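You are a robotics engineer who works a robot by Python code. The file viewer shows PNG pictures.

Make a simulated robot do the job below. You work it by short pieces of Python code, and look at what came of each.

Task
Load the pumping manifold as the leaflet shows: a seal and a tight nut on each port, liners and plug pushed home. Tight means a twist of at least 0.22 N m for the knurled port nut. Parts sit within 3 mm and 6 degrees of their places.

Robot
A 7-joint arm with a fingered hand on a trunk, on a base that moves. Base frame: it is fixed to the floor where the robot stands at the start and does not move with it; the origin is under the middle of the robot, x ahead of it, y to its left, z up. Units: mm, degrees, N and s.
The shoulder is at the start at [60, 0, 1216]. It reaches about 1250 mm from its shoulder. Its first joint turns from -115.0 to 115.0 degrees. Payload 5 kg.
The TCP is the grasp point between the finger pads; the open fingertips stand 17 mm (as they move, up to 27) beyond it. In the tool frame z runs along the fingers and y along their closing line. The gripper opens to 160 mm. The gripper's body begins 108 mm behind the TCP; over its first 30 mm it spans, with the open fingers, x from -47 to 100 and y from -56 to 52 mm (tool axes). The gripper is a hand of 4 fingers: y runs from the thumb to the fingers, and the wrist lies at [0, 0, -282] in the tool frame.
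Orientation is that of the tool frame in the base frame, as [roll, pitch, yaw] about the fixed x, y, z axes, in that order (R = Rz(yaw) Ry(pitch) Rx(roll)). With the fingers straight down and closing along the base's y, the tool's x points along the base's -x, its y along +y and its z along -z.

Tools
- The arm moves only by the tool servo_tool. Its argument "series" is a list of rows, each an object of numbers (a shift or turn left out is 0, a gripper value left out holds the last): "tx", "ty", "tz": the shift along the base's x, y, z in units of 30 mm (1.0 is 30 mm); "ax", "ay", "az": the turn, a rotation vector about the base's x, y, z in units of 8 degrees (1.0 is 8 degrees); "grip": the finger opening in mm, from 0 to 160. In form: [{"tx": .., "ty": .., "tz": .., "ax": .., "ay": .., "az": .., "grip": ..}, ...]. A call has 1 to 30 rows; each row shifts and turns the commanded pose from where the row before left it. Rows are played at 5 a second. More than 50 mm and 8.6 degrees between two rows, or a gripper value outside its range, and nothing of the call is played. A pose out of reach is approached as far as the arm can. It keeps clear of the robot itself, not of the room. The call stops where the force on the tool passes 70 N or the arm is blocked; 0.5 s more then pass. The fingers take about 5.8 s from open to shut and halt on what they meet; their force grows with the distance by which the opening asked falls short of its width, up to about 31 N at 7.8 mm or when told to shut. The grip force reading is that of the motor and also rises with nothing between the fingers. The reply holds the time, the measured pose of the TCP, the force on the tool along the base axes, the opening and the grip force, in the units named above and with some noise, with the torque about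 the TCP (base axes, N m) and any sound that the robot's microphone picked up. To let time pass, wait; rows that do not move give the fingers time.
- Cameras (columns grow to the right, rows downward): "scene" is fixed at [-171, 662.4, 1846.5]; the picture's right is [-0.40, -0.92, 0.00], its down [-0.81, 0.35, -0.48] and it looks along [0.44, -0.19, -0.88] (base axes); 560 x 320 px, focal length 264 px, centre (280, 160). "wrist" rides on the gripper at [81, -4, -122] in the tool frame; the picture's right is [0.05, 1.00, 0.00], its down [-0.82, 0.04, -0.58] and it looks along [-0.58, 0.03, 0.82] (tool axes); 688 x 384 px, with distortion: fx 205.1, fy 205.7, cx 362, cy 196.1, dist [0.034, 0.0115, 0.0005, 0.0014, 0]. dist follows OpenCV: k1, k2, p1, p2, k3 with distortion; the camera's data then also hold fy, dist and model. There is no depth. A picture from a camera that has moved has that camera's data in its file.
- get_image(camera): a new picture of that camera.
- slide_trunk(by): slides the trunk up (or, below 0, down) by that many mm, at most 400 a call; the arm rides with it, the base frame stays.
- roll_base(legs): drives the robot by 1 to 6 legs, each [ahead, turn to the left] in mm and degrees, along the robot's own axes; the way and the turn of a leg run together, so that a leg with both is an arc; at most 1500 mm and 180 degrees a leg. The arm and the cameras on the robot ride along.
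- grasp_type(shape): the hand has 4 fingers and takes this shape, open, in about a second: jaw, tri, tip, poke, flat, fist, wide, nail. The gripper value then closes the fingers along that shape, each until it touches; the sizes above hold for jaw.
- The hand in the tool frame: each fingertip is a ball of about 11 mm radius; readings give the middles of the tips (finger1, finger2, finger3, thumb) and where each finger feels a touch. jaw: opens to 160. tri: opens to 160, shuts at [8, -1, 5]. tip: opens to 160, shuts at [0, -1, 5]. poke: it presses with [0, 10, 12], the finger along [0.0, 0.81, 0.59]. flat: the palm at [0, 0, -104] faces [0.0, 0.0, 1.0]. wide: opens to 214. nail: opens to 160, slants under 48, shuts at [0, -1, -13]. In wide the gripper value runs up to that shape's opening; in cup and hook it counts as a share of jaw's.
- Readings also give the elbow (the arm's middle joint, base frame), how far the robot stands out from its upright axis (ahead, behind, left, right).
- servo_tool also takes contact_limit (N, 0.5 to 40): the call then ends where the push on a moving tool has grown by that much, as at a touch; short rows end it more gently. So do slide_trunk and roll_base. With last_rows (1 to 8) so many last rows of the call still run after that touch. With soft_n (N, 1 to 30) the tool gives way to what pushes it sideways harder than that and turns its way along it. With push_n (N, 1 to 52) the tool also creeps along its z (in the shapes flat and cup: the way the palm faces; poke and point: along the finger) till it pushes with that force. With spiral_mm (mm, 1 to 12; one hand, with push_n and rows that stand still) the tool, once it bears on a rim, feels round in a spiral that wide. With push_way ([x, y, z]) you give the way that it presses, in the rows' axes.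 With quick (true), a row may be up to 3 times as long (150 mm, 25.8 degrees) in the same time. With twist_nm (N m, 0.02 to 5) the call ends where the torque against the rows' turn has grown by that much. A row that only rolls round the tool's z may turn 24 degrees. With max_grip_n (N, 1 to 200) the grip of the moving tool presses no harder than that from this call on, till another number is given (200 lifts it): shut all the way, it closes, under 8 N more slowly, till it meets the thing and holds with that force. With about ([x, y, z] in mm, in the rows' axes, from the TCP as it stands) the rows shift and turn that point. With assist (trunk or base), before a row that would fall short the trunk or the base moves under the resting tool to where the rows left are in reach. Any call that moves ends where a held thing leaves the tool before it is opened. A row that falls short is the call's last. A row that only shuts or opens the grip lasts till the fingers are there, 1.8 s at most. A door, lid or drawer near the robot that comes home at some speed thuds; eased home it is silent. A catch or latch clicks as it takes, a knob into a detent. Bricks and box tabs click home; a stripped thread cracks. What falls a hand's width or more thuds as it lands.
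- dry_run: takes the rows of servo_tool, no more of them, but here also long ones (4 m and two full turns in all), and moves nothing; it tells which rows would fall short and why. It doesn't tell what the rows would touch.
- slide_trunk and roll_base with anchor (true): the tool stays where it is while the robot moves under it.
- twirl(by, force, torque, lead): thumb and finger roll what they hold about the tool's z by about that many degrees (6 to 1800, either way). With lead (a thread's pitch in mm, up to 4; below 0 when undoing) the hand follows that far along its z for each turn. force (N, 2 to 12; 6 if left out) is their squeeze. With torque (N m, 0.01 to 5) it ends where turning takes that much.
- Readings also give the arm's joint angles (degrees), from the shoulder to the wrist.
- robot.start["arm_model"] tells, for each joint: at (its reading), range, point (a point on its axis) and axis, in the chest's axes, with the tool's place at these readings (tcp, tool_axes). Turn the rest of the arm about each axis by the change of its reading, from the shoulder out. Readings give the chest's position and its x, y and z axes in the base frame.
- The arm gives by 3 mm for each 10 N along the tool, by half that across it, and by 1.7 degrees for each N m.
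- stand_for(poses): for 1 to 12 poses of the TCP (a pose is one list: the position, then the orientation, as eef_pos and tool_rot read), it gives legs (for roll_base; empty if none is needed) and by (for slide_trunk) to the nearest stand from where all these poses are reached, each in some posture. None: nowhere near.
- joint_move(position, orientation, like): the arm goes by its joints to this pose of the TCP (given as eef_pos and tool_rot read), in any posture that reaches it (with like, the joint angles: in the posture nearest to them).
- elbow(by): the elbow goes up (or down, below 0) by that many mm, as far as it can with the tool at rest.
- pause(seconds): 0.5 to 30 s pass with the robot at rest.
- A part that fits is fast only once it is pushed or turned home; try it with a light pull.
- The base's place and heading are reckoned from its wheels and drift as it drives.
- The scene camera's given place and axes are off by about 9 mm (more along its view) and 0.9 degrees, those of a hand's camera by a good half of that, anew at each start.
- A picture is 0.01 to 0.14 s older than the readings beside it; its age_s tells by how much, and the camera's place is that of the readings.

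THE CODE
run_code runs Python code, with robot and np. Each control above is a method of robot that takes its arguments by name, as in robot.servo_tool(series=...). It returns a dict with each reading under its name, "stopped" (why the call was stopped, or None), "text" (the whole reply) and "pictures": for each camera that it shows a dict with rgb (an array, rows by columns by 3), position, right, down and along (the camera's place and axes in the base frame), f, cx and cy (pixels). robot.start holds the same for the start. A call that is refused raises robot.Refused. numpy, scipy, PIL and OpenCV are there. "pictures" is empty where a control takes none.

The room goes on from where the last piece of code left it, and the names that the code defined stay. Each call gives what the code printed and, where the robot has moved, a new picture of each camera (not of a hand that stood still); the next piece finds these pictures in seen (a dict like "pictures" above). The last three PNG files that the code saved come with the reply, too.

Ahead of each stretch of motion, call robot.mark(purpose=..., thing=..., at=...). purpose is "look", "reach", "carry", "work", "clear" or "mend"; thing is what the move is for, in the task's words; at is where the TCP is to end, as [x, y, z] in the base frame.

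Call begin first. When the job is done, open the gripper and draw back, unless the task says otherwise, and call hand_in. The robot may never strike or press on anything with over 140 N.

Request:
begin()

```text
The code runs in /workdir/runs/start0.
t: 0.0
eef_pos: [673.1, 185.2, 1149.7]
tool_rot: [-180.0, 0.0, 179.9]
force: [-0.4, -0.2, -0.3]
ft_torque: [0.0, 0.02, 0.01]
finger_gap: 160.2
grasp_force: 0.0
shape: jaw
fingertips: [[29.9, 90.4, 6.3], [-0.8, 89.3, 6.7], [-30.0, 89.9, 6.4], [0.6, -91.1, 3.3]]
joint angles: [-3.9, 23.9, 16.5, 101.5, -8.0, 55.7, -66.4]
elbow: [297.0, 30.3, 1656.0]
trunk travel left (down, up): [-571.0, 419.0]
robot x, y, heading: [1.7, -0.5, -0.1]
stands out: [737.0, 310.0, 374.0, 350.0]
chest position: [0.5, 0.6, 1214.6]
chest axes: [[1.0, 0.0, -0.0001], [0.0, 1.0, -0.0001], [0.0001, 0.0001, 1.0]]
at 0 s; pictures: scene, wrist
```

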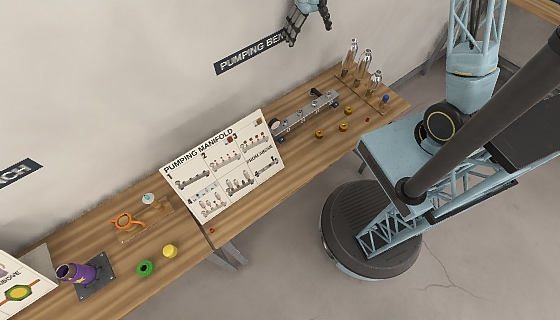

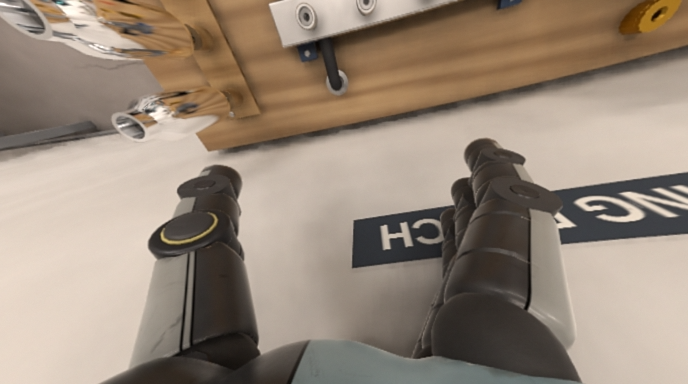

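```python
from PIL import Image
import cv2, json
print({k:v for k,v in robot.start.items() if k not in('pictures',)})
for k,p in robot.start['pictures'].items():
    print(k,{a:b for a,b in p.items() if a!='rgb'})
def avg(cam,n=8):
    ims=[]
    for i in range(n):
        r=robot.get_image(camera=cam)
        p=r['pictures'][cam]
        ims.append(p['rgb'].astype(float))
    p=dict(p); p['rgb']=np.mean(ims,0).round().astype(np.uint8); p['rgbf']=np.mean(ims,0)
    return p
def crop(p,box,s,name):
    im=Image.fromarray(p['rgb']).crop(box)
    im=im.resize((int(im.width*s),int(im.height*s)),Image.BICUBIC); im.save(name)
S0=avg('scene'); W0=avg('wrist')
crop(S0,(150,95,300,235),8,'a.png')
crop(S0,(255,25,420,165),8,'b.png')
crop(W0,(0,0,688,384),2,'c.png')
```

```text
{'stopped': None, 'text': 't: 0.0\neef_pos: [673.1, 185.2, 1149.7]\ntool_rot: [-180.0, 0.0, 179.9]\nforce: [-0.4, -0.2, -0.3]\nft_torque: [0.0, 0.02, 0.01]\nfinger_gap: 160.2\ngrasp_force: 0.0\nshape: jaw\nfingertips: [[29.9, 90.4, 6.3], [-0.8, 89.3, 6.7], [-30.0, 89.9, 6.4], [0.6, -91.1, 3.3]]\njoint angles: [-3.9, 23.9, 16.5, 101.5, -8.0, 55.7, -66.4]\nelbow: [297.0, 30.3, 1656.0]\ntrunk travel left (down, up): [-571.0, 419.0]\nrobot x, y, heading: [1.7, -0.5, -0.1]\nstands out: [737.0, 310.0, 374.0, 350.0]\nchest position: [0.5, 0.6, 1214.6]\nchest axes: [[1.0, 0.0, -0.0001], [0.0, 1.0, -0.0001], [0.0001, 0.0001, 1.0]]', 't': 0.0, 'eef_pos': [673.1, 185.2, 1149.7], 'tool_rot': [-180.0, 0.0, 179.9], 'force': [-0.4, -0.2, -0.3], 'ft_torque': [0.0, 0.02, 0.01], 'finger_gap': 160.2, 'grasp_force': 0.0, 'shape': 'jaw', 'fingertips': [[29.9, 90.4, 6.3], [-0.8, 89.3, 6.7], [-30.0, 89.9, 6.4], [0.6, -91.1, 3.3]], 'joint angles': [-3.9, 23.9, 16.5, 101.5, -8.0, 55.7, -66.4], 'elbow': [297.0, 30.3, 1656.0], 'trunk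 travel left (down, up)': [-571.0, 419.0], 'robot x, y, heading': [1.7, -0.5, -0.1], 'stands out': [737.0, 310.0, 374.0, 350.0], 'chest position': [0.5, 0.6, 1214.6], 'chest axes': [[1.0, 0.0, -0.0001], [0.0, 1.0, -0.0001], [0.0001, 0.0001, 1.0]], 'arm_model': {'at': [-3.92, 23.94, 16.47, 101.48, -8.02, 55.71, -66.41], 'range': [[-112.0, 112.0], [-18.0, 155.0], [-147.0, 147.0], [2.0, 147.0], [-164.0, 164.0], [-115.0, 115.0], [-172.0, 172.0]], 'point': [[59.9, -0.2, -99.9], [59.9, -0.2, 0.1], [120.5, 4.0, 137.0], [298.9, 28.4, 439.5], [435.1, 81.3, 391.8], [672.4, 184.9, 215.3], [672.4, 184.9, 145.3]], 'axis': [[0.0001, 0.0001, -1.0], [-0.0684, 0.9977, 0.0001], [0.4048, 0.0276, 0.914], [-0.3241, 0.939, 0.1152], [0.7573, 0.3305, -0.5632], [-0.4001, 0.9165, -0.0001], [0.0002, 0.0, -1.0]], 'slides': [False, False, False, False, False, False, False], 'tcp': [672.5, 184.9, -66.4], 'tool_axes': [[-1.0, 0.0, -0.0002], [0.0, 1.0, 0.0], [0.0002, 0.0, -1.0]]}}
scene {'position': array([-171. ,  662.4, 1846.5]), 'right': array([-0.3956, -0.9184,  0.    ]), 'down': array([-0.8065,  0.3474, -0.4784]), 'along': array([ 0.4394, -0.1892, -0.8781]), 'f': 264.2, 'cx': 280.0, 'cy': 160.0, 'age_s': 0.084}
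wrist {'position': array([ 592.9,  181. , 1270.5]), 'right': array([-0.0509,  0.9987, -0.0016]), 'down': array([0.8142, 0.0425, 0.5789]), 'along': array([ 0.5783,  0.0281, -0.8153]), 'f': 205.1, 'cx': 362.0, 'cy': 196.1, 'fy': 205.7, 'dist': array([0.034 , 0.0115, 0.0005, 0.0014, 0.    ]), 'model': 'radial', 'age_s': 0.03}
at 0 s; pictures: a.png, b.png, c.png
```

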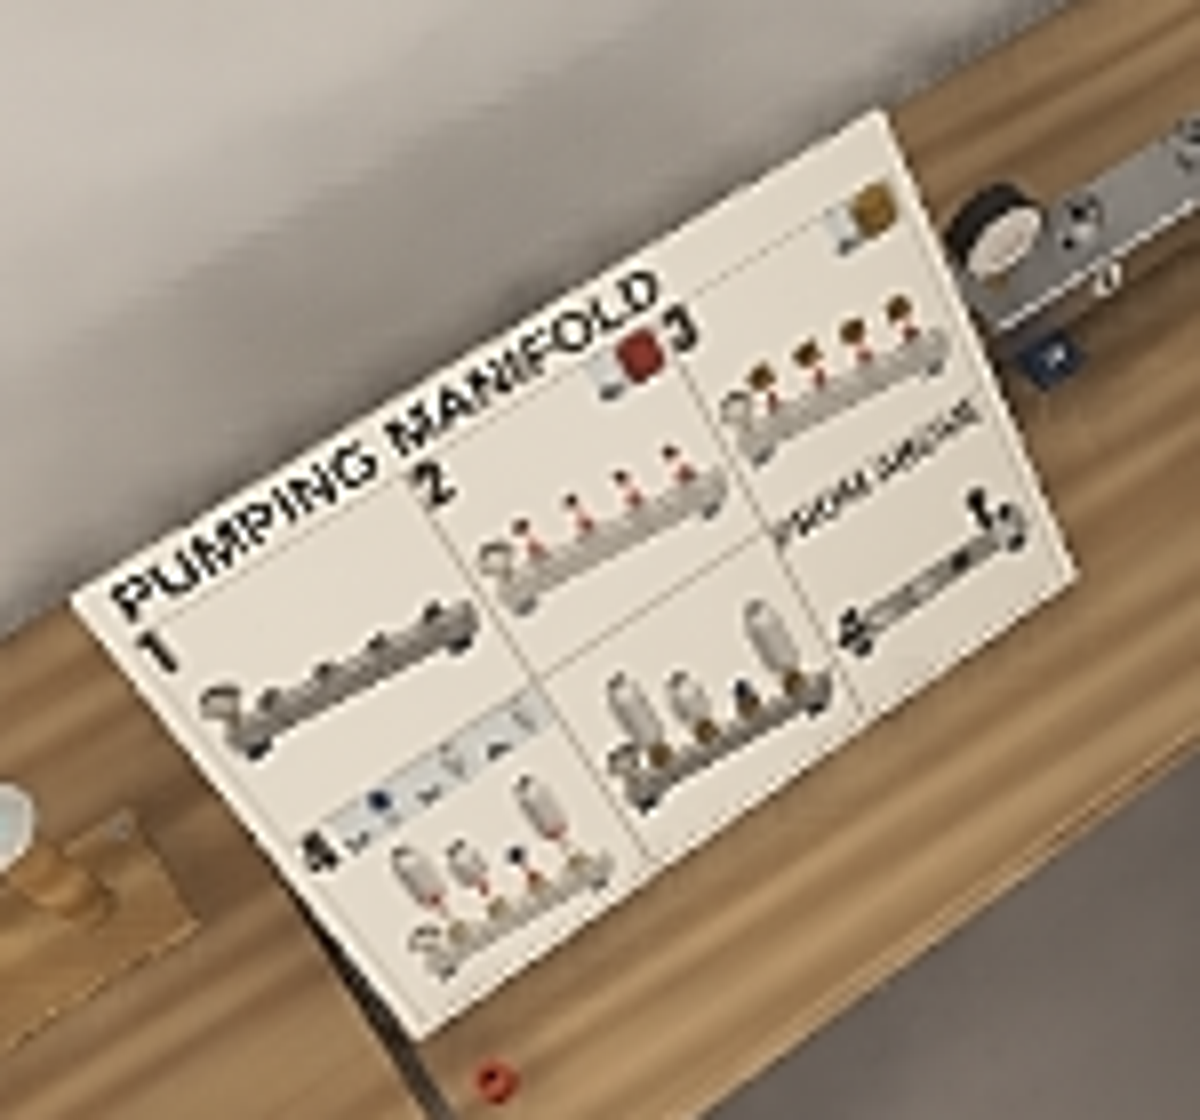

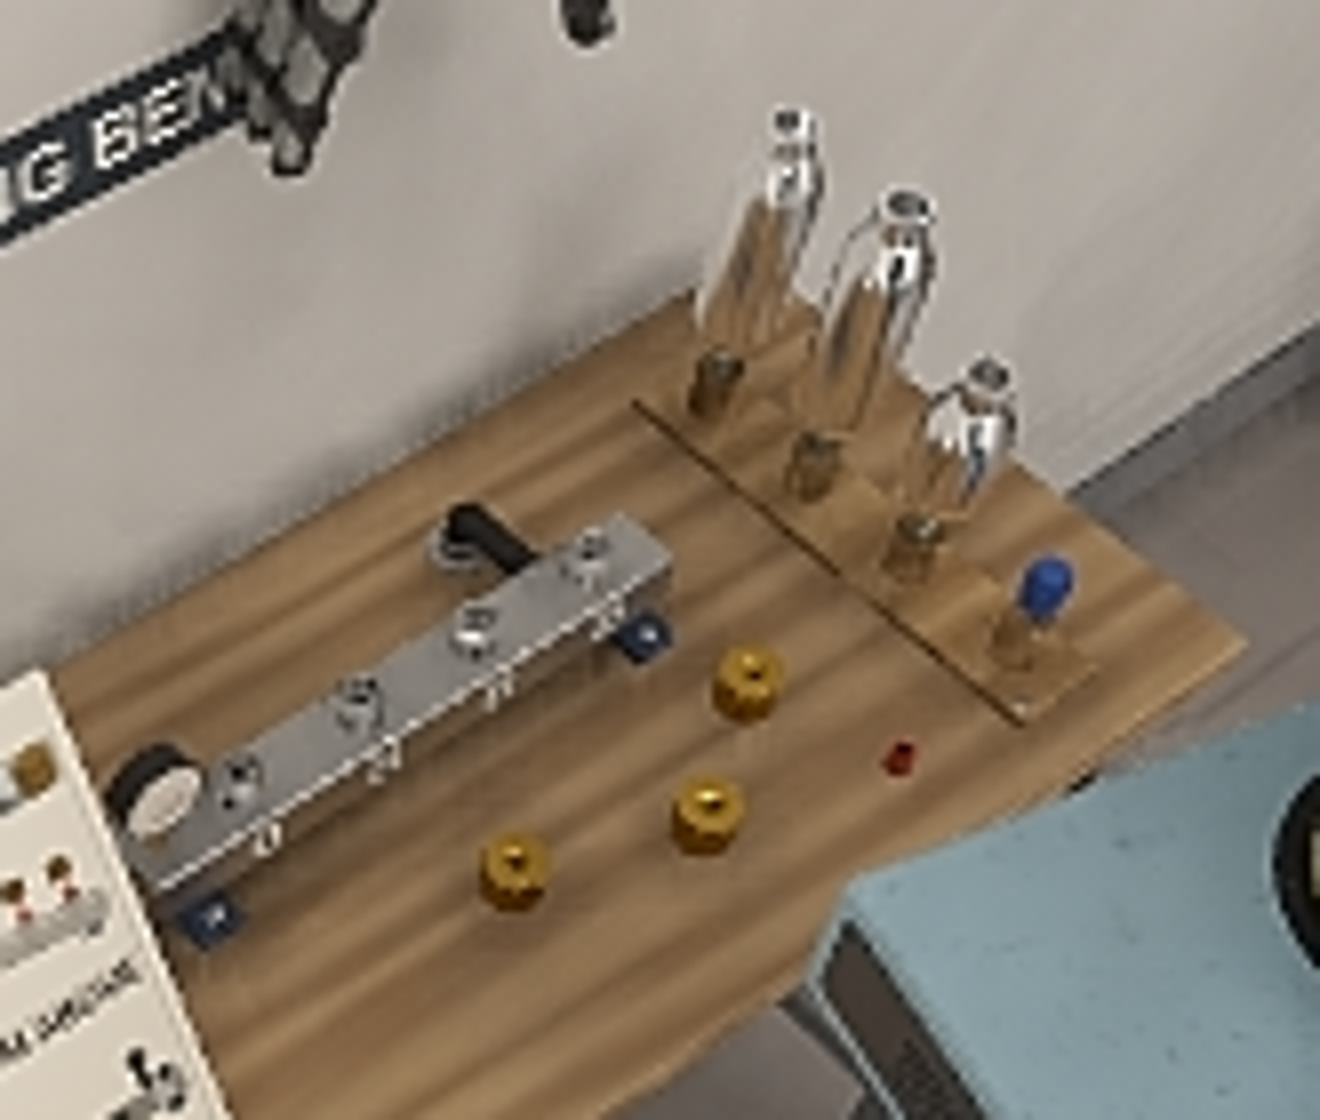

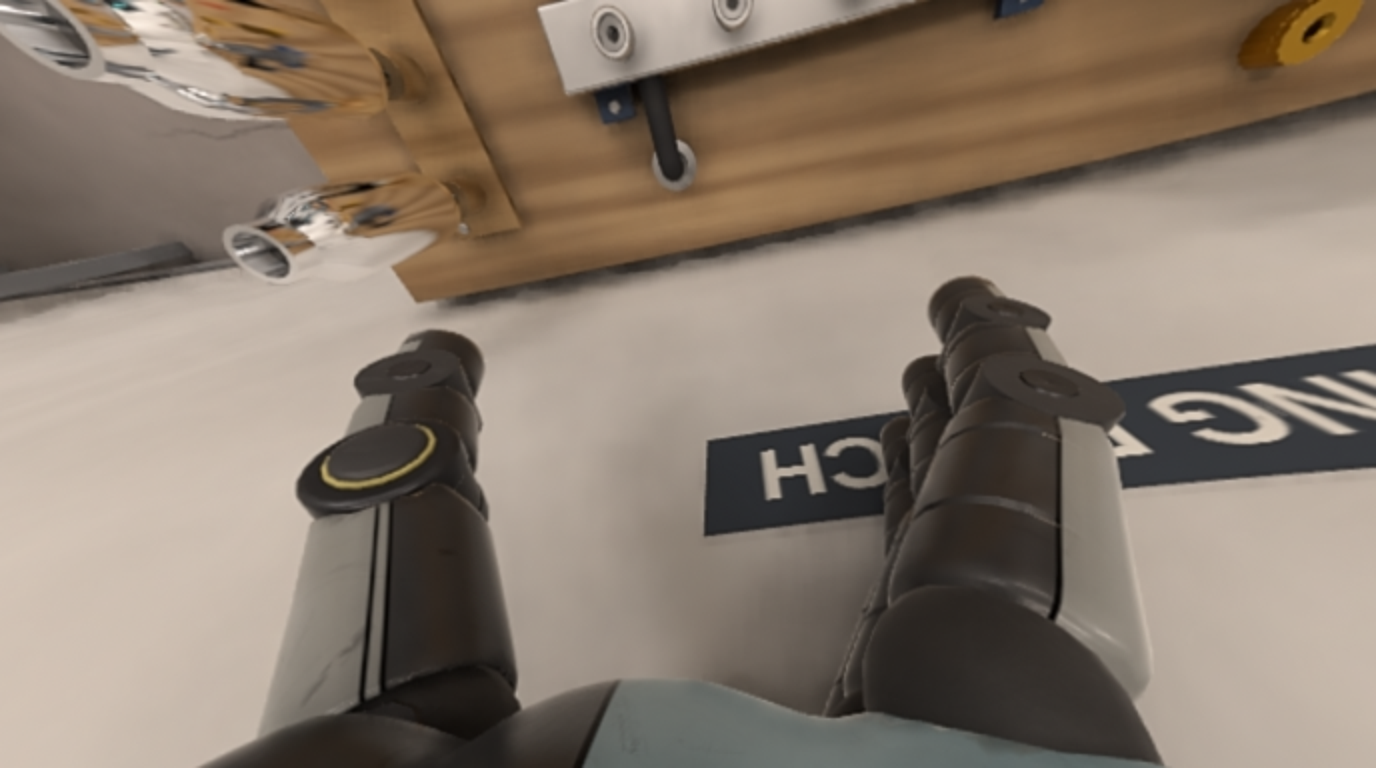

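```python
from scipy.spatial.transform import Rotation as Rot
np.set_printoptions(precision=2,suppress=True,linewidth=160)
def KD(p):
    K=np.array([[p['f'],0,p['cx']],[0,p.get('fy',p['f']),p['cy']],[0,0,1.]])
    D=np.array(p.get('dist',np.zeros(5)),float)
    return K,D
def camR(p): return np.array([p['right'],p['down'],p['along']]).T
def ray(p,uv):
    K,D=KD(p)
    n=cv2.undistortPointsIter(np.array([[uv]],float),K,D,None,None,(3,100,1e-9))[0,0]
    d=camR(p)@np.array([n[0],n[1],1]); return np.array(p['position'],float),d/np.linalg.norm(d)
def proj(p,X):
    K,D=KD(p); X=np.atleast_2d(np.array(X,float))
    c=(X-p['position'])@camR(p)
    return cv2.projectPoints(c,np.zeros(3),np.zeros(3),K,D)[0][:,0]
def onz(p,uv,z):
    o,d=ray(p,uv); return o+d*(z-o[2])/d[2]
def tri(*obs):
    A=np.zeros((3,3));b=np.zeros(3)
    for p,uv in obs:
        o,d=ray(p,uv);M=np.eye(3)-np.outer(d,d);A+=M;b+=M@o
    X=np.linalg.solve(A,b)
    return X,[ (proj(p,X)[0]-uv).round(1) for p,uv in obs]
sb=lambda x,y:(255+x/8-.5,25+y/8-.5)
sa=lambda x,y:(150+x/8-.5,95+y/8-.5)
w2=lambda x,y:(x/2-.5,y/2-.5)
print('port4',tri((S0,sb(592,548)),(W0,w2(611,31))))
print('port3',tri((S0,sb(477,620)),(W0,w2(731,5))))
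print('table corner',tri((S0,sb(740,262)),(W0,w2(417,301))))
print('rack corner',tri((S0,sb(634,403)),(W0,w2(521,228))))
print('liner top',tri((S0,sb(790,120)),(W0,w2(258,253))))
print('liner2 top',tri((S0,sb(907,204)),(W0,w2(45,25))))
print('hose',tri((S0,sb(455,550)),(W0,w2(674,165))))
print('mani corner',tri((S0,sb(622,513)),(W0,w2(567,94))))
print('mani corner',tri((S0,sb(670,557)),(W0,w2(539,8))))
crop(S0,(0,0,560,320),3,'a.png')
```

```text
port4 (array([560.95,  94.77, 877.86]), [array([-0.6,  0.1]), array([-2.2, -1.4])])
port3 (array([542.91, 179.9 , 871.6 ]), [array([-0.5, -0. ]), array([-1.3, -1.2])])
table corner (array([ 807.68, -172.03,  808.29]), [array([-0.2,  0.1]), array([-0.7,  0.1])])
rack corner (array([716.4 , -34.13, 808.42]), [array([-0.5,  0.1]), array([-1.6, -0.4])])
liner top (array([ 680.48,  -70.92, 1037.91]), [array([-0.5,  0.7]), array([-4.6,  1. ])])
liner2 top (array([ 598.25,  -99.1 , 1030.57]), [array([-0.8,  1. ]), array([-12.1,  -1. ])])
hose (array([649.24, 131.88, 805.  ]), [array([-0.1, -0. ]), array([-0.2, -0.1])])
mani corner (array([598.4 ,  48.76, 852.12]), [array([-0.7,  0.1]), array([-2.1, -1.1])])
mani corner (array([551.51,  40.35, 855.8 ]), [array([-0.5,  0.1]), array([-1.7, -0.9])])
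at 0 s; pictures: a.png
```

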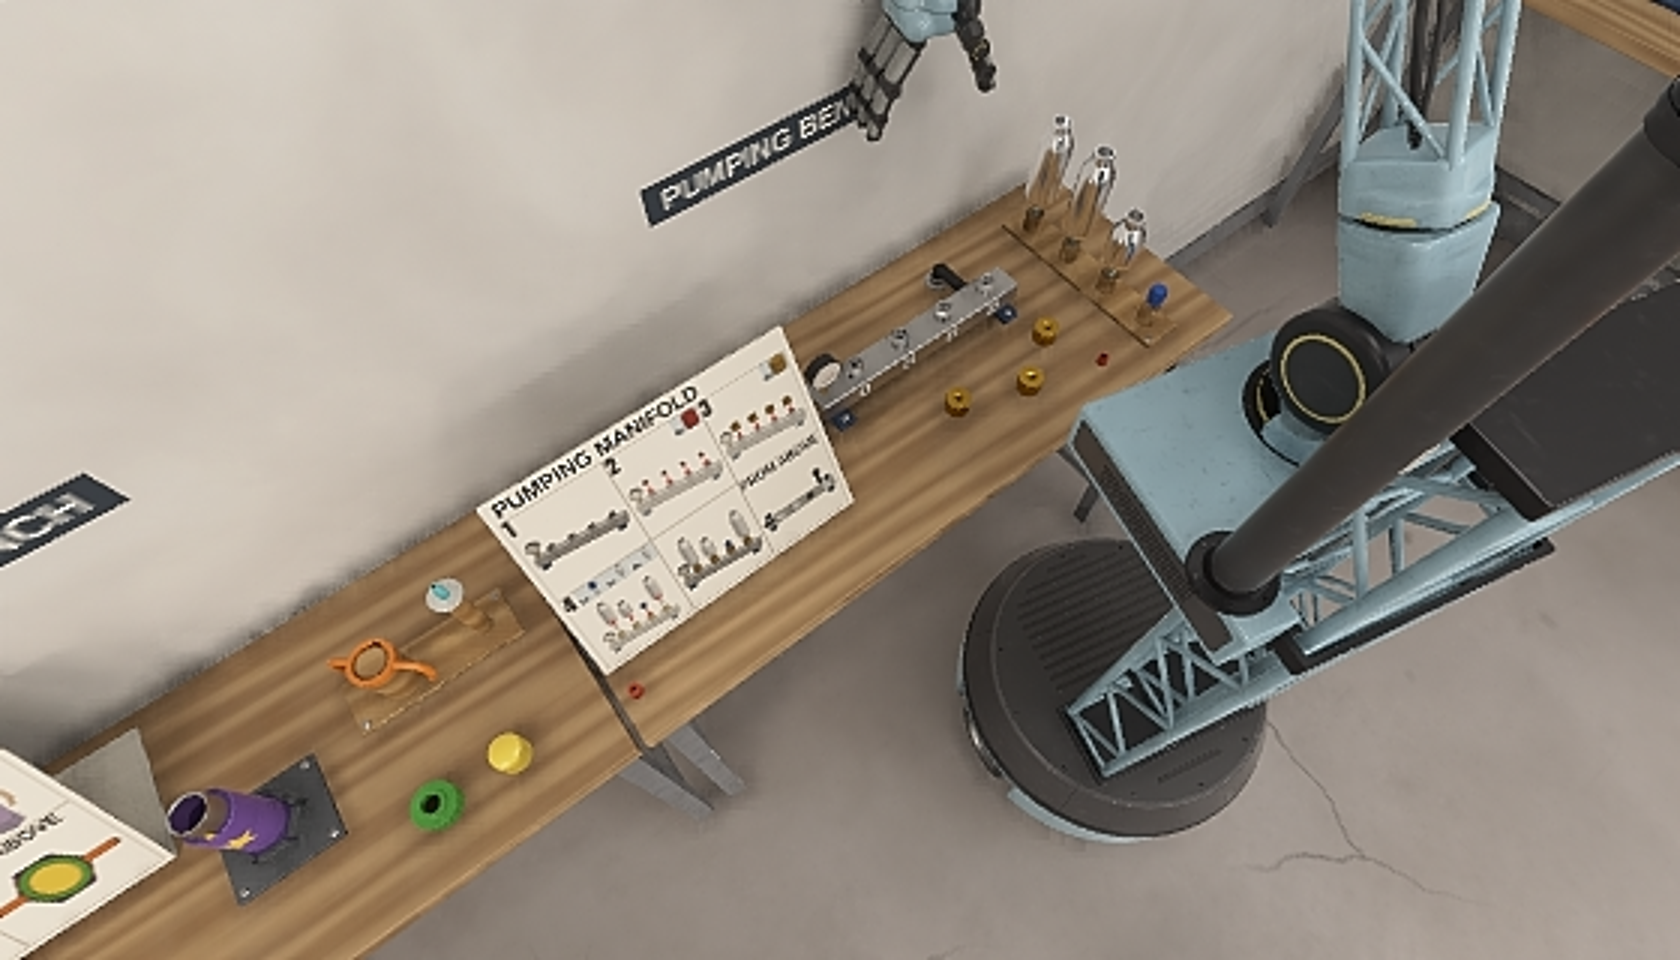

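```python
def ortho(p,z,xr,yr,s,name=None,grid=100):
    # up = +x, left = +y
    xs=np.arange(xr[1],xr[0],-1/s); ys=np.arange(yr[1],yr[0],-1/s)
    X,Y=np.meshgrid(xs,ys,indexing='ij')
    P=np.stack([X,Y,np.full_like(X,z)],-1).reshape(-1,3)
    c=(P-p['position'])@camR(p); K,D=KD(p)
    x=c[:,0]/c[:,2];y=c[:,1]/c[:,2];r2=x*x+y*y
    k=1+D[0]*r2+D[1]*r2**2+D[4]*r2**3
    u=K[0,0]*(x*k+2*D[2]*x*y+D[3]*(r2+2*x*x))+K[0,2]; v=K[1,1]*(y*k+D[2]*(r2+2*y*y)+2*D[3]*x*y)+K[1,2]
    u[c[:,2]<=1]=-10
    im=cv2.remap(p['rgb'],u.reshape(X.shape).astype(np.float32),v.reshape(X.shape).astype(np.float32),cv2.INTER_CUBIC)
    if grid:
        ov=im.copy()
        for gx in range(int(np.ceil(xr[0]/grid))*grid,int(xr[1]),grid):
            r=int(round((xr[1]-gx)*s)); cv2.line(ov,(0,r),(im.shape[1],r),(0,255,255),1)
        for gy in range(int(np.ceil(yr[0]/grid))*grid,int(yr[1]),grid):
            c_=int(round((yr[1]-gy)*s)); cv2.line(ov,(c_,0),(c_,im.shape[0]),(0,255,255),1)
        im=cv2.addWeighted(ov,.35,im,.65,0)
        for gx in range(int(np.ceil(xr[0]/grid))*grid,int(xr[1]),grid):
            r=int(round((xr[1]-gx)*s)); cv2.putText(im,str(gx),(2,r-2),0,.45,(0,255,0),1)
        for gy in range(int(np.ceil(yr[0]/grid))*grid,int(yr[1]),grid):
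            c_=int(round((yr[1]-gy)*s)); cv2.putText(im,str(gy),(c_+2,12),0,.45,(0,255,0),1)
    if name: Image.fromarray(im).save(name)
    return im
ortho(S0,803,(100,900),(-350,1100),1,'a.png')
ortho(W0,803,(100,900),(-350,1100),1,'b.png')
for n,uv,z in [('sealA',sb(900,758),810),('sealB',sa(495,1082),810),('nut1',sb(750,672),828),('nut2',sb(710,803),828),('nut3',sb(515,858),828),('p1',sb(240,772),872),('p2',sb(360,695),872),('p3',sb(477,620),872),('p4',sb(592,548),872),('leafBL',sa(420,1040),803),('leafBR',sa(1078,575),803),('corner',sb(1245,640),803)]:
    print(n,onz(S0,uv,z))
print('nut4',onz(W0,w2(1318,28),828))
# leaflet pose by rectangle constraint
from scipy.optimize import least_squares
cs=[sa(420,1040),sa(1078,575),sa(880,108),sa(70,597)]
rs=[ray(S0,c) for c in cs]
for zb in (803,830,860,900):
  def res(x):
    P=[onz(S0,cs[0],zb),onz(S0,cs[1],zb),onz(S0,cs[2],x[0]),onz(S0,cs[3],x[0])]
    return (P[1]-P[0])-(P[2]-P[3])
  zt=least_squares(res,[950]).x[0]
  print(zb,zt,[onz(S0,c,z) for c,z in zip(cs,(zb,zb,zt,zt))])
```

```text
sealA [387.67 -40.2  810.  ]
sealB [168.76 807.97 810.  ]
nut1 [470.61  21.12 828.  ]
nut2 [394.1   93.12 828.  ]
nut3 [404.7  217.18 828.  ]
p1 [494.83 353.3  872.  ]
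p2 [518.06 266.55 872.  ]
p3 [541.66 178.24 872.  ]
p4 [564.66  88.23 872.  ]
leafBL [205.85 837.3  803.  ]
leafBR [314.1  432.98 803.  ]
corner [ 384.53 -296.44  803.  ]
nut4 [549.82 621.1  828.  ]
803 1058.2637376996934 [array([205.85, 837.3 , 803.  ]), array([314.1 , 432.98, 803.  ]), array([ 461.28,  475.06, 1058.26]), array([ 352.23,  879.16, 1058.26])]
830 1078.6589260976718 [array([196.1 , 832.77, 830.  ]), array([301.55, 438.92, 830.  ]), array([ 444.92,  479.91, 1078.66]), array([ 338.69,  873.56, 1078.66])]
860 1101.3202465234358 [array([185.27, 827.75, 860.  ]), array([287.6 , 445.51, 860.  ]), array([ 426.74,  485.3 , 1101.32]), array([ 323.65,  867.32, 1101.32])]
900 1131.535340433622 [array([170.82, 821.04, 900.  ]), array([269.01, 454.31, 900.  ]), array([ 402.5 ,  492.48, 1131.54]), array([ 303.59,  859.01, 1131.54])]
at 0 s; pictures: a.png, b.png
```

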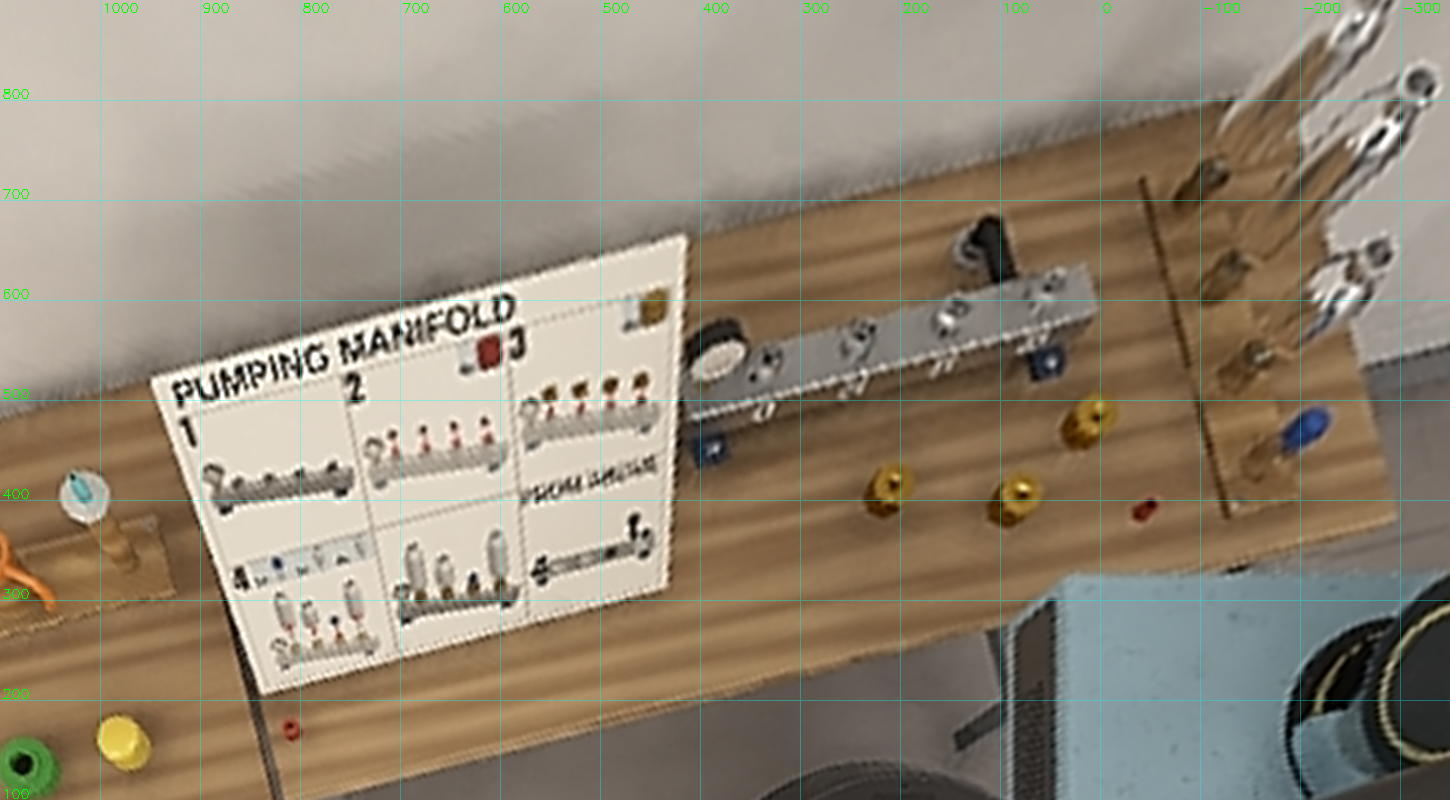

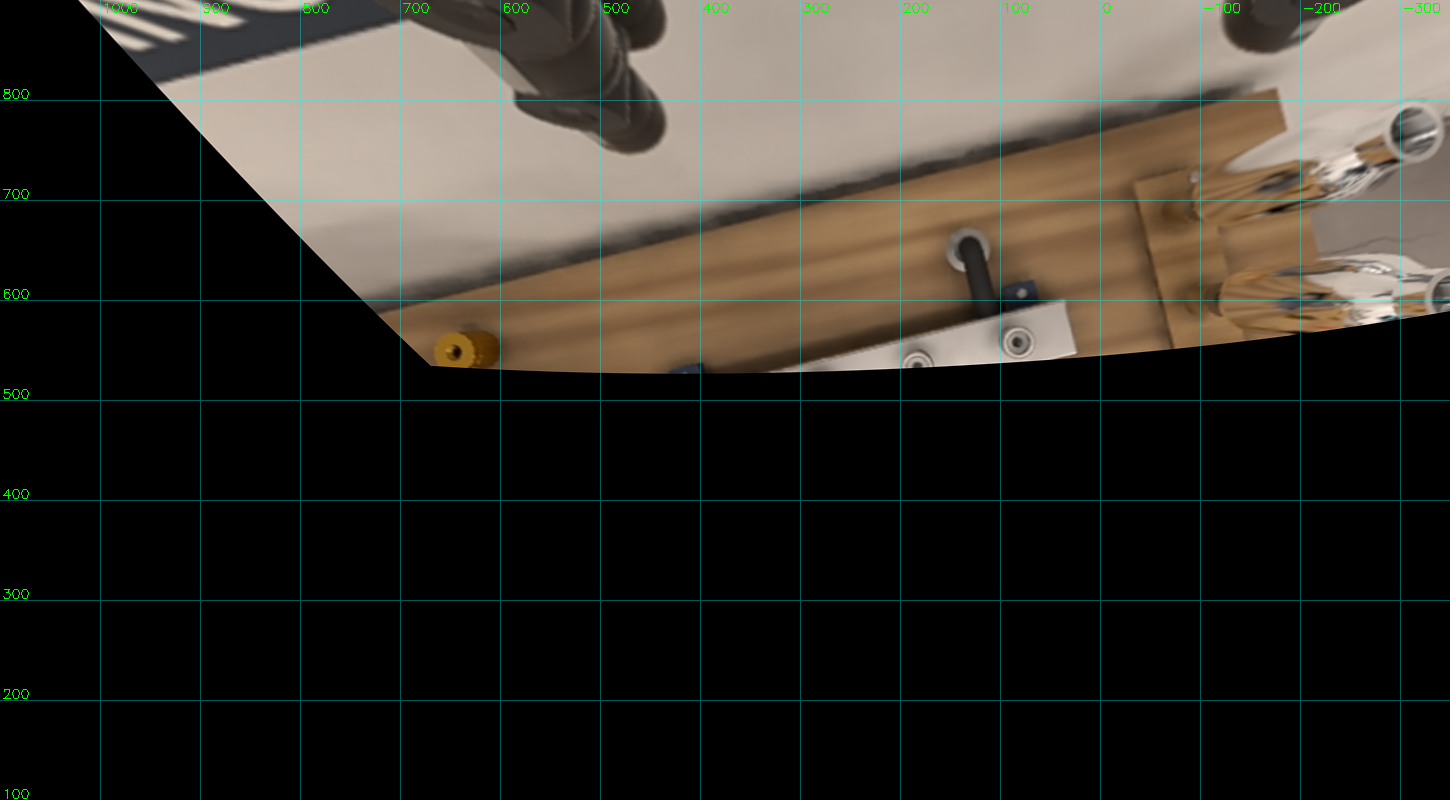

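```python
r=robot.get_image(camera='wrist'); print(r['text']); print(r.keys())
for i in range(5):
    r=robot.get_image(camera='wrist'); print(r.get('eef_pos'),r.get('tool_rot'),r['pictures']['wrist']['position'],r['pictures']['wrist']['along'].tolist(),r.get('t'))
crop(S0,(205,0,345,90),9,'a.png')
crop(W0,(340,150,688,290),4,'b.png')
a=Image.fromarray(S0['rgb']).crop((357,110,377,130)).resize((500,500),Image.BICUBIC)
b=Image.fromarray(S0['rgb']).crop((202,220,222,240)).resize((500,500),Image.BICUBIC)
c=Image.new('RGB',(1000,500));c.paste(a,(0,0));c.paste(b,(500,0));c.save('c.png')
```

```text
taken
dict_keys(['stopped', 'text', 'taken', 'pictures'])
None None [ 592.9  181.  1270.5] [0.5783, 0.0281, -0.8153] None
None None [ 592.9  181.  1270.5] [0.5783, 0.0281, -0.8153] None
None None [ 592.9  181.  1270.5] [0.5783, 0.0281, -0.8153] None
None None [ 592.9  181.  1270.5] [0.5783, 0.0281, -0.8153] None
None None [ 592.9  181.  1270.5] [0.5783, 0.0281, -0.8153] None
at 0 s; pictures: a.png, b.png, c.png
```

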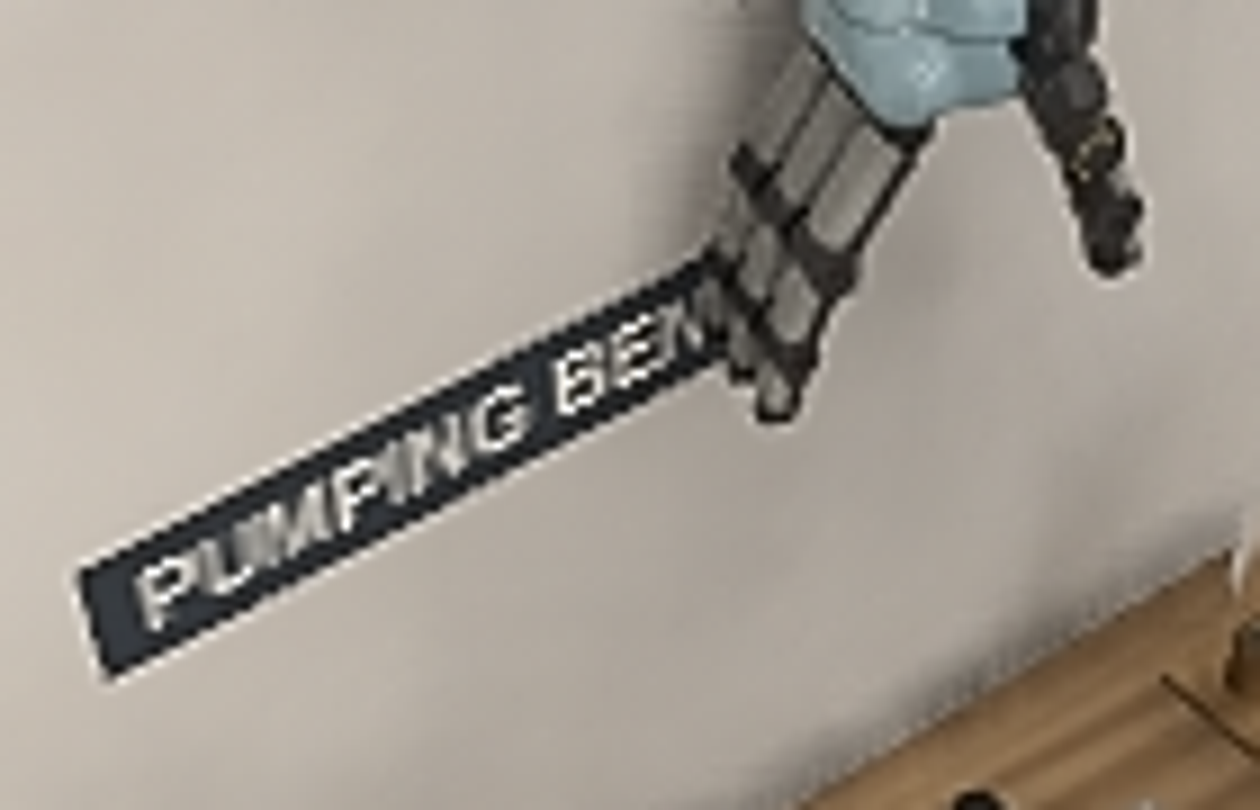

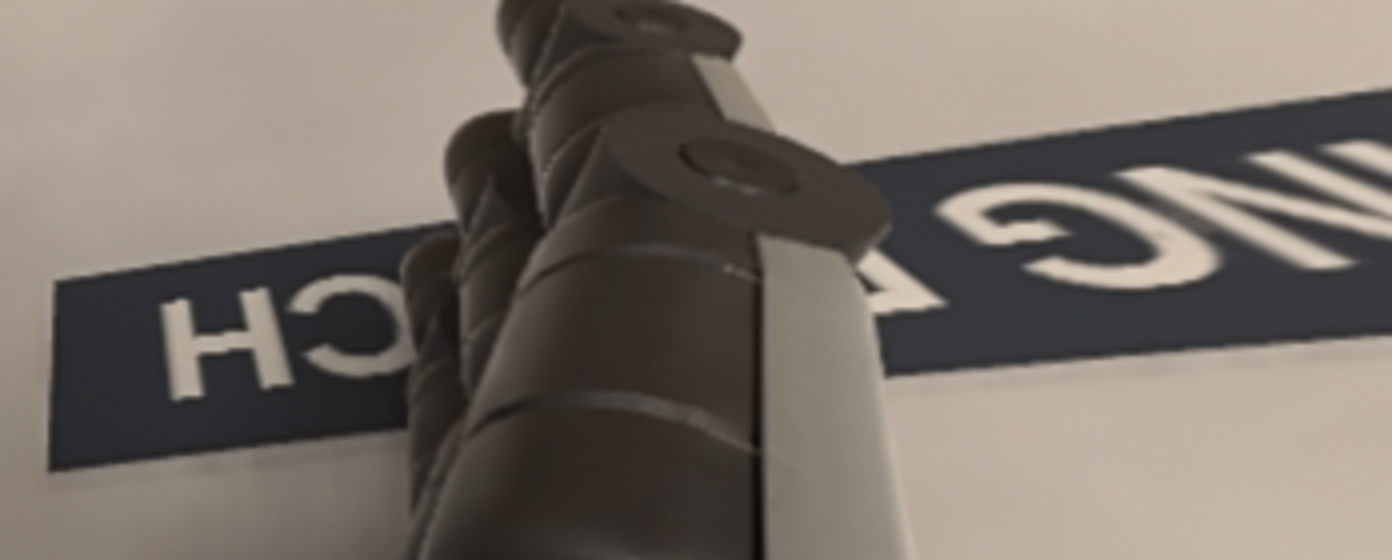

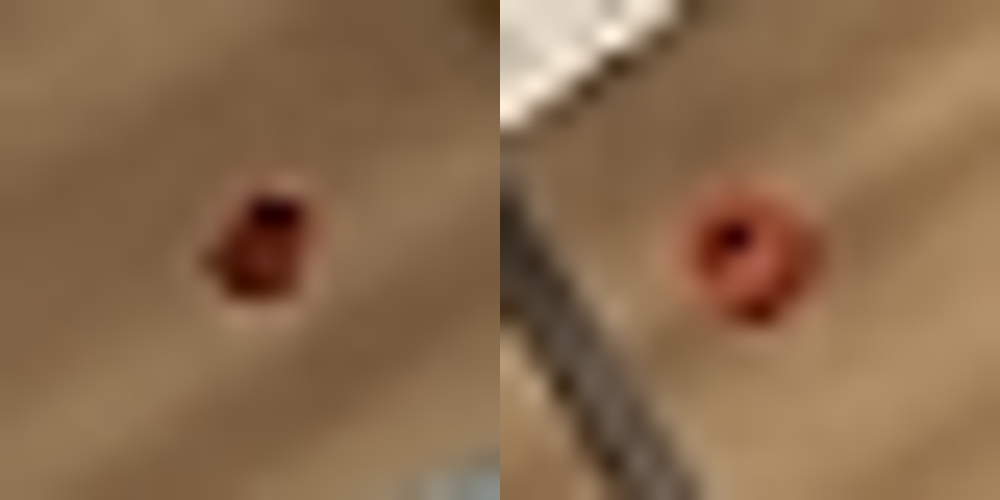

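```python
TH=np.radians(15.0); U=np.array([np.cos(TH),np.sin(TH),0]); V=np.array([-np.sin(TH),np.cos(TH),0]); Z=np.array([0,0,1.])
def uvz(P): P=np.array(P,float); return np.array([P@U,P@V,P[2]])
def xyz(u,v,z): return u*U+v*V+z*Z
X,e=tri((S0,(205+553/9-.5,352/9-.5)),(W0,(340+945/4-.5,150+305/4-.5))); print(X,e,uvz(X))
print('tcp',uvz(robot.start['eef_pos']))
last=robot.start
def RM(rpy): return Rot.from_euler('xyz',rpy,degrees=True)
def down(yaw): # yaw 0: tool x = -base x ; camera looks along heading yaw
    return Rot.from_euler('z',yaw,degrees=True)*RM([180,0,180])
def cur(): return np.array(last['eef_pos'],float),RM(last['tool_rot'])
def rows_path(wps,p0=None,R0=None,step=35,astep=7.5,g0=None,ease=True):
    """wps: list of (pos,R,grip)"""
    if p0 is None: p0,R0=cur()
    rows=[];p=np.array(p0,float);R=R0
    for (q,Rq,g) in wps:
        q=p if q is None else np.array(q,float); Rq=R if Rq is None else Rq
        d=q-p; rv=(Rq*R.inv()).as_rotvec(degrees=True)
        n=int(max(1,np.ceil(np.linalg.norm(d)/step),np.ceil(np.linalg.norm(rv)/astep)))
        for i in range(n):
            r=dict(tx=d[0]/n/30,ty=d[1]/n/30,tz=d[2]/n/30,ax=rv[0]/n/8,ay=rv[1]/n/8,az=rv[2]/n/8)
            r={k:float(v) for k,v in r.items()}
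            if g is not None: r['grip']=float(g)
            rows.append(r)
        p=q;R=Rq
    return rows
KEYS=['t','eef_pos','tool_rot','force','ft_torque','finger_gap','grasp_force','fingertips','joint angles']
def show(r):
    skip=('elbow','trunk travel','robot x','stands out','chest ')
    print(' | '.join(l for l in r['text'].split('\n') if not l.startswith(skip)))
    if r.get('stopped'): print('STOPPED:',r['stopped'])
def do(fn,**k):
    global last
    r=fn(**k); last=r; show(r); return r
def servo(rows,**k):
    for i in range(0,len(rows),30):
        r=do(robot.servo_tool,series=rows[i:i+30],**k)
        if r.get('stopped'): break
    return r
def go(pos=None,R=None,grip=None,step=35,astep=7.5,**k):
    return servo(rows_path([(pos,R,grip)],step=step,astep=astep),**k)
def dry(wps):
    print(robot.dry_run(series=rows_path(wps,step=150,astep=25))['text'])
dry([((420,0,1000),down(15),None),((388,-40,815),down(15),None)])
for P,yw in [((388,-40,815),15),((388,-40,815),60),((169,808,815),15),((550,621,815),105),((550,621,815),-75),((495,353,880),15),((680,-71,1100),15)]:
    print(P,yw,robot.stand_for(poses=[list(P)+list(down(yw).as_euler('xyz',degrees=True))])['text'])
```

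```text
[ 698.47  347.34 1153.6 ] [array([0.3, 0.8]), array([1.7, 4.4])] [ 764.57  154.73 1153.6 ]
tcp [ 698.1     4.68 1149.7 ]
would fall short: row 4, 5 (row 4: joint 4 at its end (1 is at the shoulder); short by 69.0 mm and 0.0 degrees; the last pose is in reach with the trunk moved by 50.0 mm; with assist the robot looks for a place from which the rows are in reach)
fingertips at the last pose, as now bent (base frame): [[335.0, 39.0, 808.0], [364.0, 47.0, 808.0], [393.0, 55.0, 808.0], [411.0, -129.0, 811.0]]
(388, -40, 815) 15 legs: []
by: 100.0
(388, -40, 815) 60 legs: []
by: 100.0
(169, 808, 815) 15 legs: [[0.0, -90.0], [-75.0, 0.0], [0.0, 90.0]]
by: 0.0
(550, 621, 815) 105 legs: [[0.0, -90.0], [-75.0, 0.0], [0.0, 90.0]]
by: 0.0
(550, 621, 815) -75 legs: [[0.0, -90.0], [-75.0, 0.0], [0.0, 90.0]]
by: 0.0
(495, 353, 880) 15 legs: []
by: 0.0
(680, -71, 1100) 15 legs: []
by: 0.0
at 0 s; pictures: scene, wrist
```

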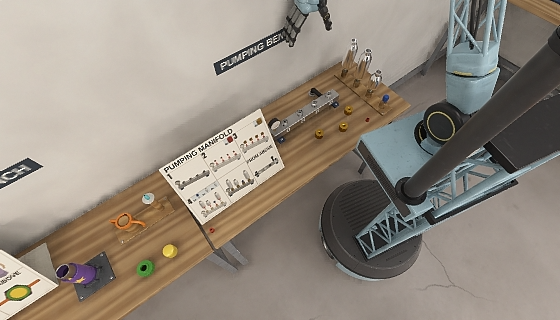

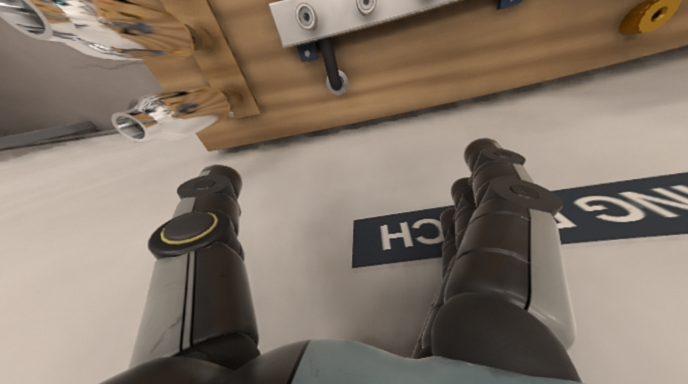

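```python
for P,yw in [((169,808,815),15),((169,808,815),60),((169,808,815),105),((550,621,815),105),((550,621,815),15),((550,621,1100),105),((400,800,815),105),((388,-40,815),105),((388,-40,815),-75),((394,93,815),15),((680,-71,1150),15)]:
    print(P,yw); dry([((P[0],P[1],1100),down(yw),None),(P,down(yw),None)])
AM=robot.start['arm_model']
def fk(q):
    pts=[np.array(p,float) for p in AM['point']]+[np.array(AM['tcp'],float)]
    ax=[np.array(a,float) for a in AM['axis']]
    Rt=np.array(AM['tool_axes']).T
    for i in range(7):
        R=Rot.from_rotvec(ax[i]/np.linalg.norm(ax[i])*np.radians(q[i]-AM['at'][i])).as_matrix()
        for j in range(i+1,8): pts[j]=pts[i]+R@(pts[j]-pts[i])
        for j in range(i+1,7): ax[j]=R@ax[j]
        Rt=R@Rt
    return pts,Rt
print(fk([0]*7))
```

```text
(169, 808, 815) 15
every row is in reach
fingertips at the last pose, as now bent (base frame): [[116.0, 887.0, 808.0], [145.0, 895.0, 808.0], [174.0, 903.0, 808.0], [193.0, 719.0, 811.0]]
(169, 808, 815) 60
every row is in reach
fingertips at the last pose, as now bent (base frame): [[76.0, 827.0, 808.0], [91.0, 853.0, 808.0], [105.0, 879.0, 808.0], [248.0, 762.0, 811.0]]
(169, 808, 815) 105
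every row is in reach
fingertips at the last pose, as now bent (base frame): [[89.0, 755.0, 808.0], [82.0, 784.0, 808.0], [74.0, 813.0, 808.0], [257.0, 832.0, 811.0]]
(550, 621, 815) 105
every row is in reach
fingertips at the last pose, as now bent (base frame): [[470.0, 569.0, 808.0], [463.0, 598.0, 808.0], [455.0, 627.0, 808.0], [638.0, 645.0, 811.0]]
(550, 621, 815) 15
every row is in reach
fingertips at the last pose, as now bent (base frame): [[497.0, 700.0, 808.0], [526.0, 708.0, 808.0], [555.0, 716.0, 808.0], [573.0, 532.0, 811.0]]
(550, 621, 1100) 105
every row is in reach
fingertips at the last pose, as now bent (base frame): [[470.0, 569.0, 1093.0], [463.0, 598.0, 1093.0], [455.0, 627.0, 1093.0], [638.0, 645.0, 1096.0]]
(400, 800, 815) 105
every row is in reach
fingertips at the last pose, as now bent (base frame): [[320.0, 748.0, 808.0], [313.0, 777.0, 808.0], [305.0, 806.0, 808.0], [488.0, 824.0, 811.0]]
(388, -40, 815) 105
would fall short: row 6, 7 (row 6: joint 4 at its end (1 is at the shoulder); short by 115.0 mm and 0.0 degrees; the last pose is in reach with the trunk moved by 50.0 mm; with assist the robot looks for a place from which the rows are in reach)
fingertips at the last pose, as now bent (base frame): [[308.0, -92.0, 808.0], [301.0, -63.0, 808.0], [293.0, -34.0, 808.0], [476.0, -16.0, 811.0]]
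(388, -40, 815) -75
would fall short: row 4, 5 (row 4: joint 4 at its end (1 is at the shoulder); short by 115.0 mm and 0.0 degrees; the last pose is in reach with the trunk moved by 50.0 mm; with assist the robot looks for a place from which the rows are in reach)
fingertips at the last pose, as now bent (base frame): [[467.0, 12.0, 808.0], [474.0, -17.0, 808.0], [482.0, -46.0, 808.0], [299.0, -64.0, 811.0]]
(394, 93, 815) 15
would fall short: row 3, 4 (row 3: joint 4 at its end (1 is at the shoulder); short by 60.0 mm and 0.0 degrees; another posture of the arm reaches the last pose; with assist the robot looks for a place from which the rows are in reach)
fingertips at the last pose, as now bent (base frame): [[341.0, 172.0, 808.0], [370.0, 180.0, 808.0], [399.0, 188.0, 808.0], [417.0, 4.0, 811.0]]
(680, -71, 1150) 15
every row is in reach
fingertips at the last pose, as now bent (base frame): [[627.0, 8.0, 1143.0], [656.0, 16.0, 1143.0], [685.0, 24.0, 1143.0], [703.0, -160.0, 1146.0]]
([array([ 59.9,  -0.2, -99.9]), array([59.9, -0.2,  0.1]), array([ 59.87,  -0.16, 149.87]), array([103.08,  -0.28, 499.24]), array([ 59.85,  -0.27, 646.74]), array([ 59.87,  -0.29, 960.11]), array([  59.89,   -0.29, 1030.11]), array([  59.89,   -0.37, 1241.81])], array([[ 0., -1.,  0.],
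       [ 1.,  0., -0.],
       [ 0.,  0.,  1.]]))
at 0 s; pictures: scene, wrist
```

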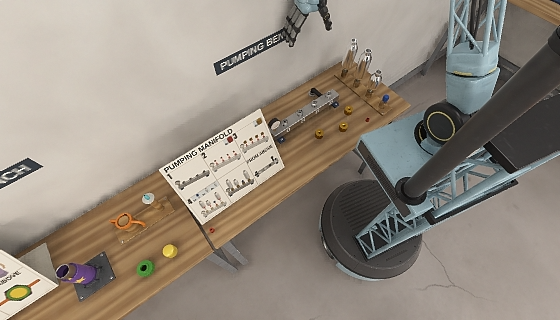

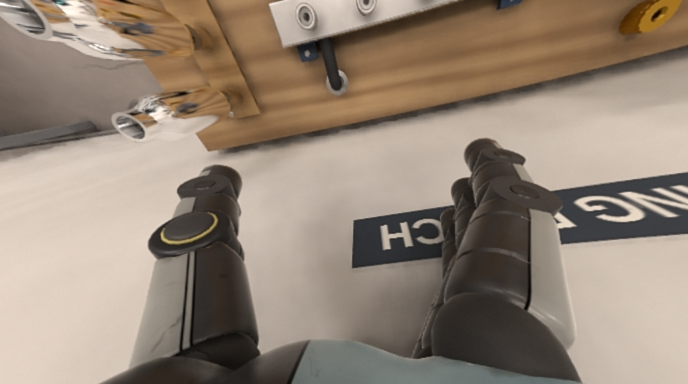

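```python
PICS={}
def snap(name,n=6,save=True,s=2):
    p=avg('wrist',n); p['eef']=np.array(last['eef_pos'],float); p['rot']=np.array(last['tool_rot'],float); p['tips']=np.array(last['fingertips']); p['q']=np.array(last['joint angles']); p['chest']=np.array(last['chest position']);p['gap']=last['finger_gap']
    PICS[name]=p
    if save: crop(p,(0,0,688,384),s,'w_%s.png'%name)
    return p
snap('0',save=False)
robot.mark(purpose='reach',thing='seal',at=[388,-40,818])
go(xyz(635,-10,1135),down(60))
snap('1')
```

```text
t: 2.4 | eef_pos: [615.1, 153.9, 1134.4] | tool_rot: [-180.0, 0.2, -119.6] | force: [-0.2, 0.7, 0.3] | ft_torque: [-0.02, -0.01, -0.06] | finger_gap: 160.2 | grasp_force: 0.0 | shape: jaw | fingertips: [[29.5, 89.4, 6.3], [-0.8, 89.3, 6.7], [-30.0, 90.2, 5.6], [0.6, -91.1, 3.3]] | joint angles: [9.1, 20.0, 29.5, 112.0, -12.5, 51.0, -123.7] | joints allow a turn about the tool's z of: [360.0, -90.0]
at 2 s; pictures: scene, wrist, w_1.png
```

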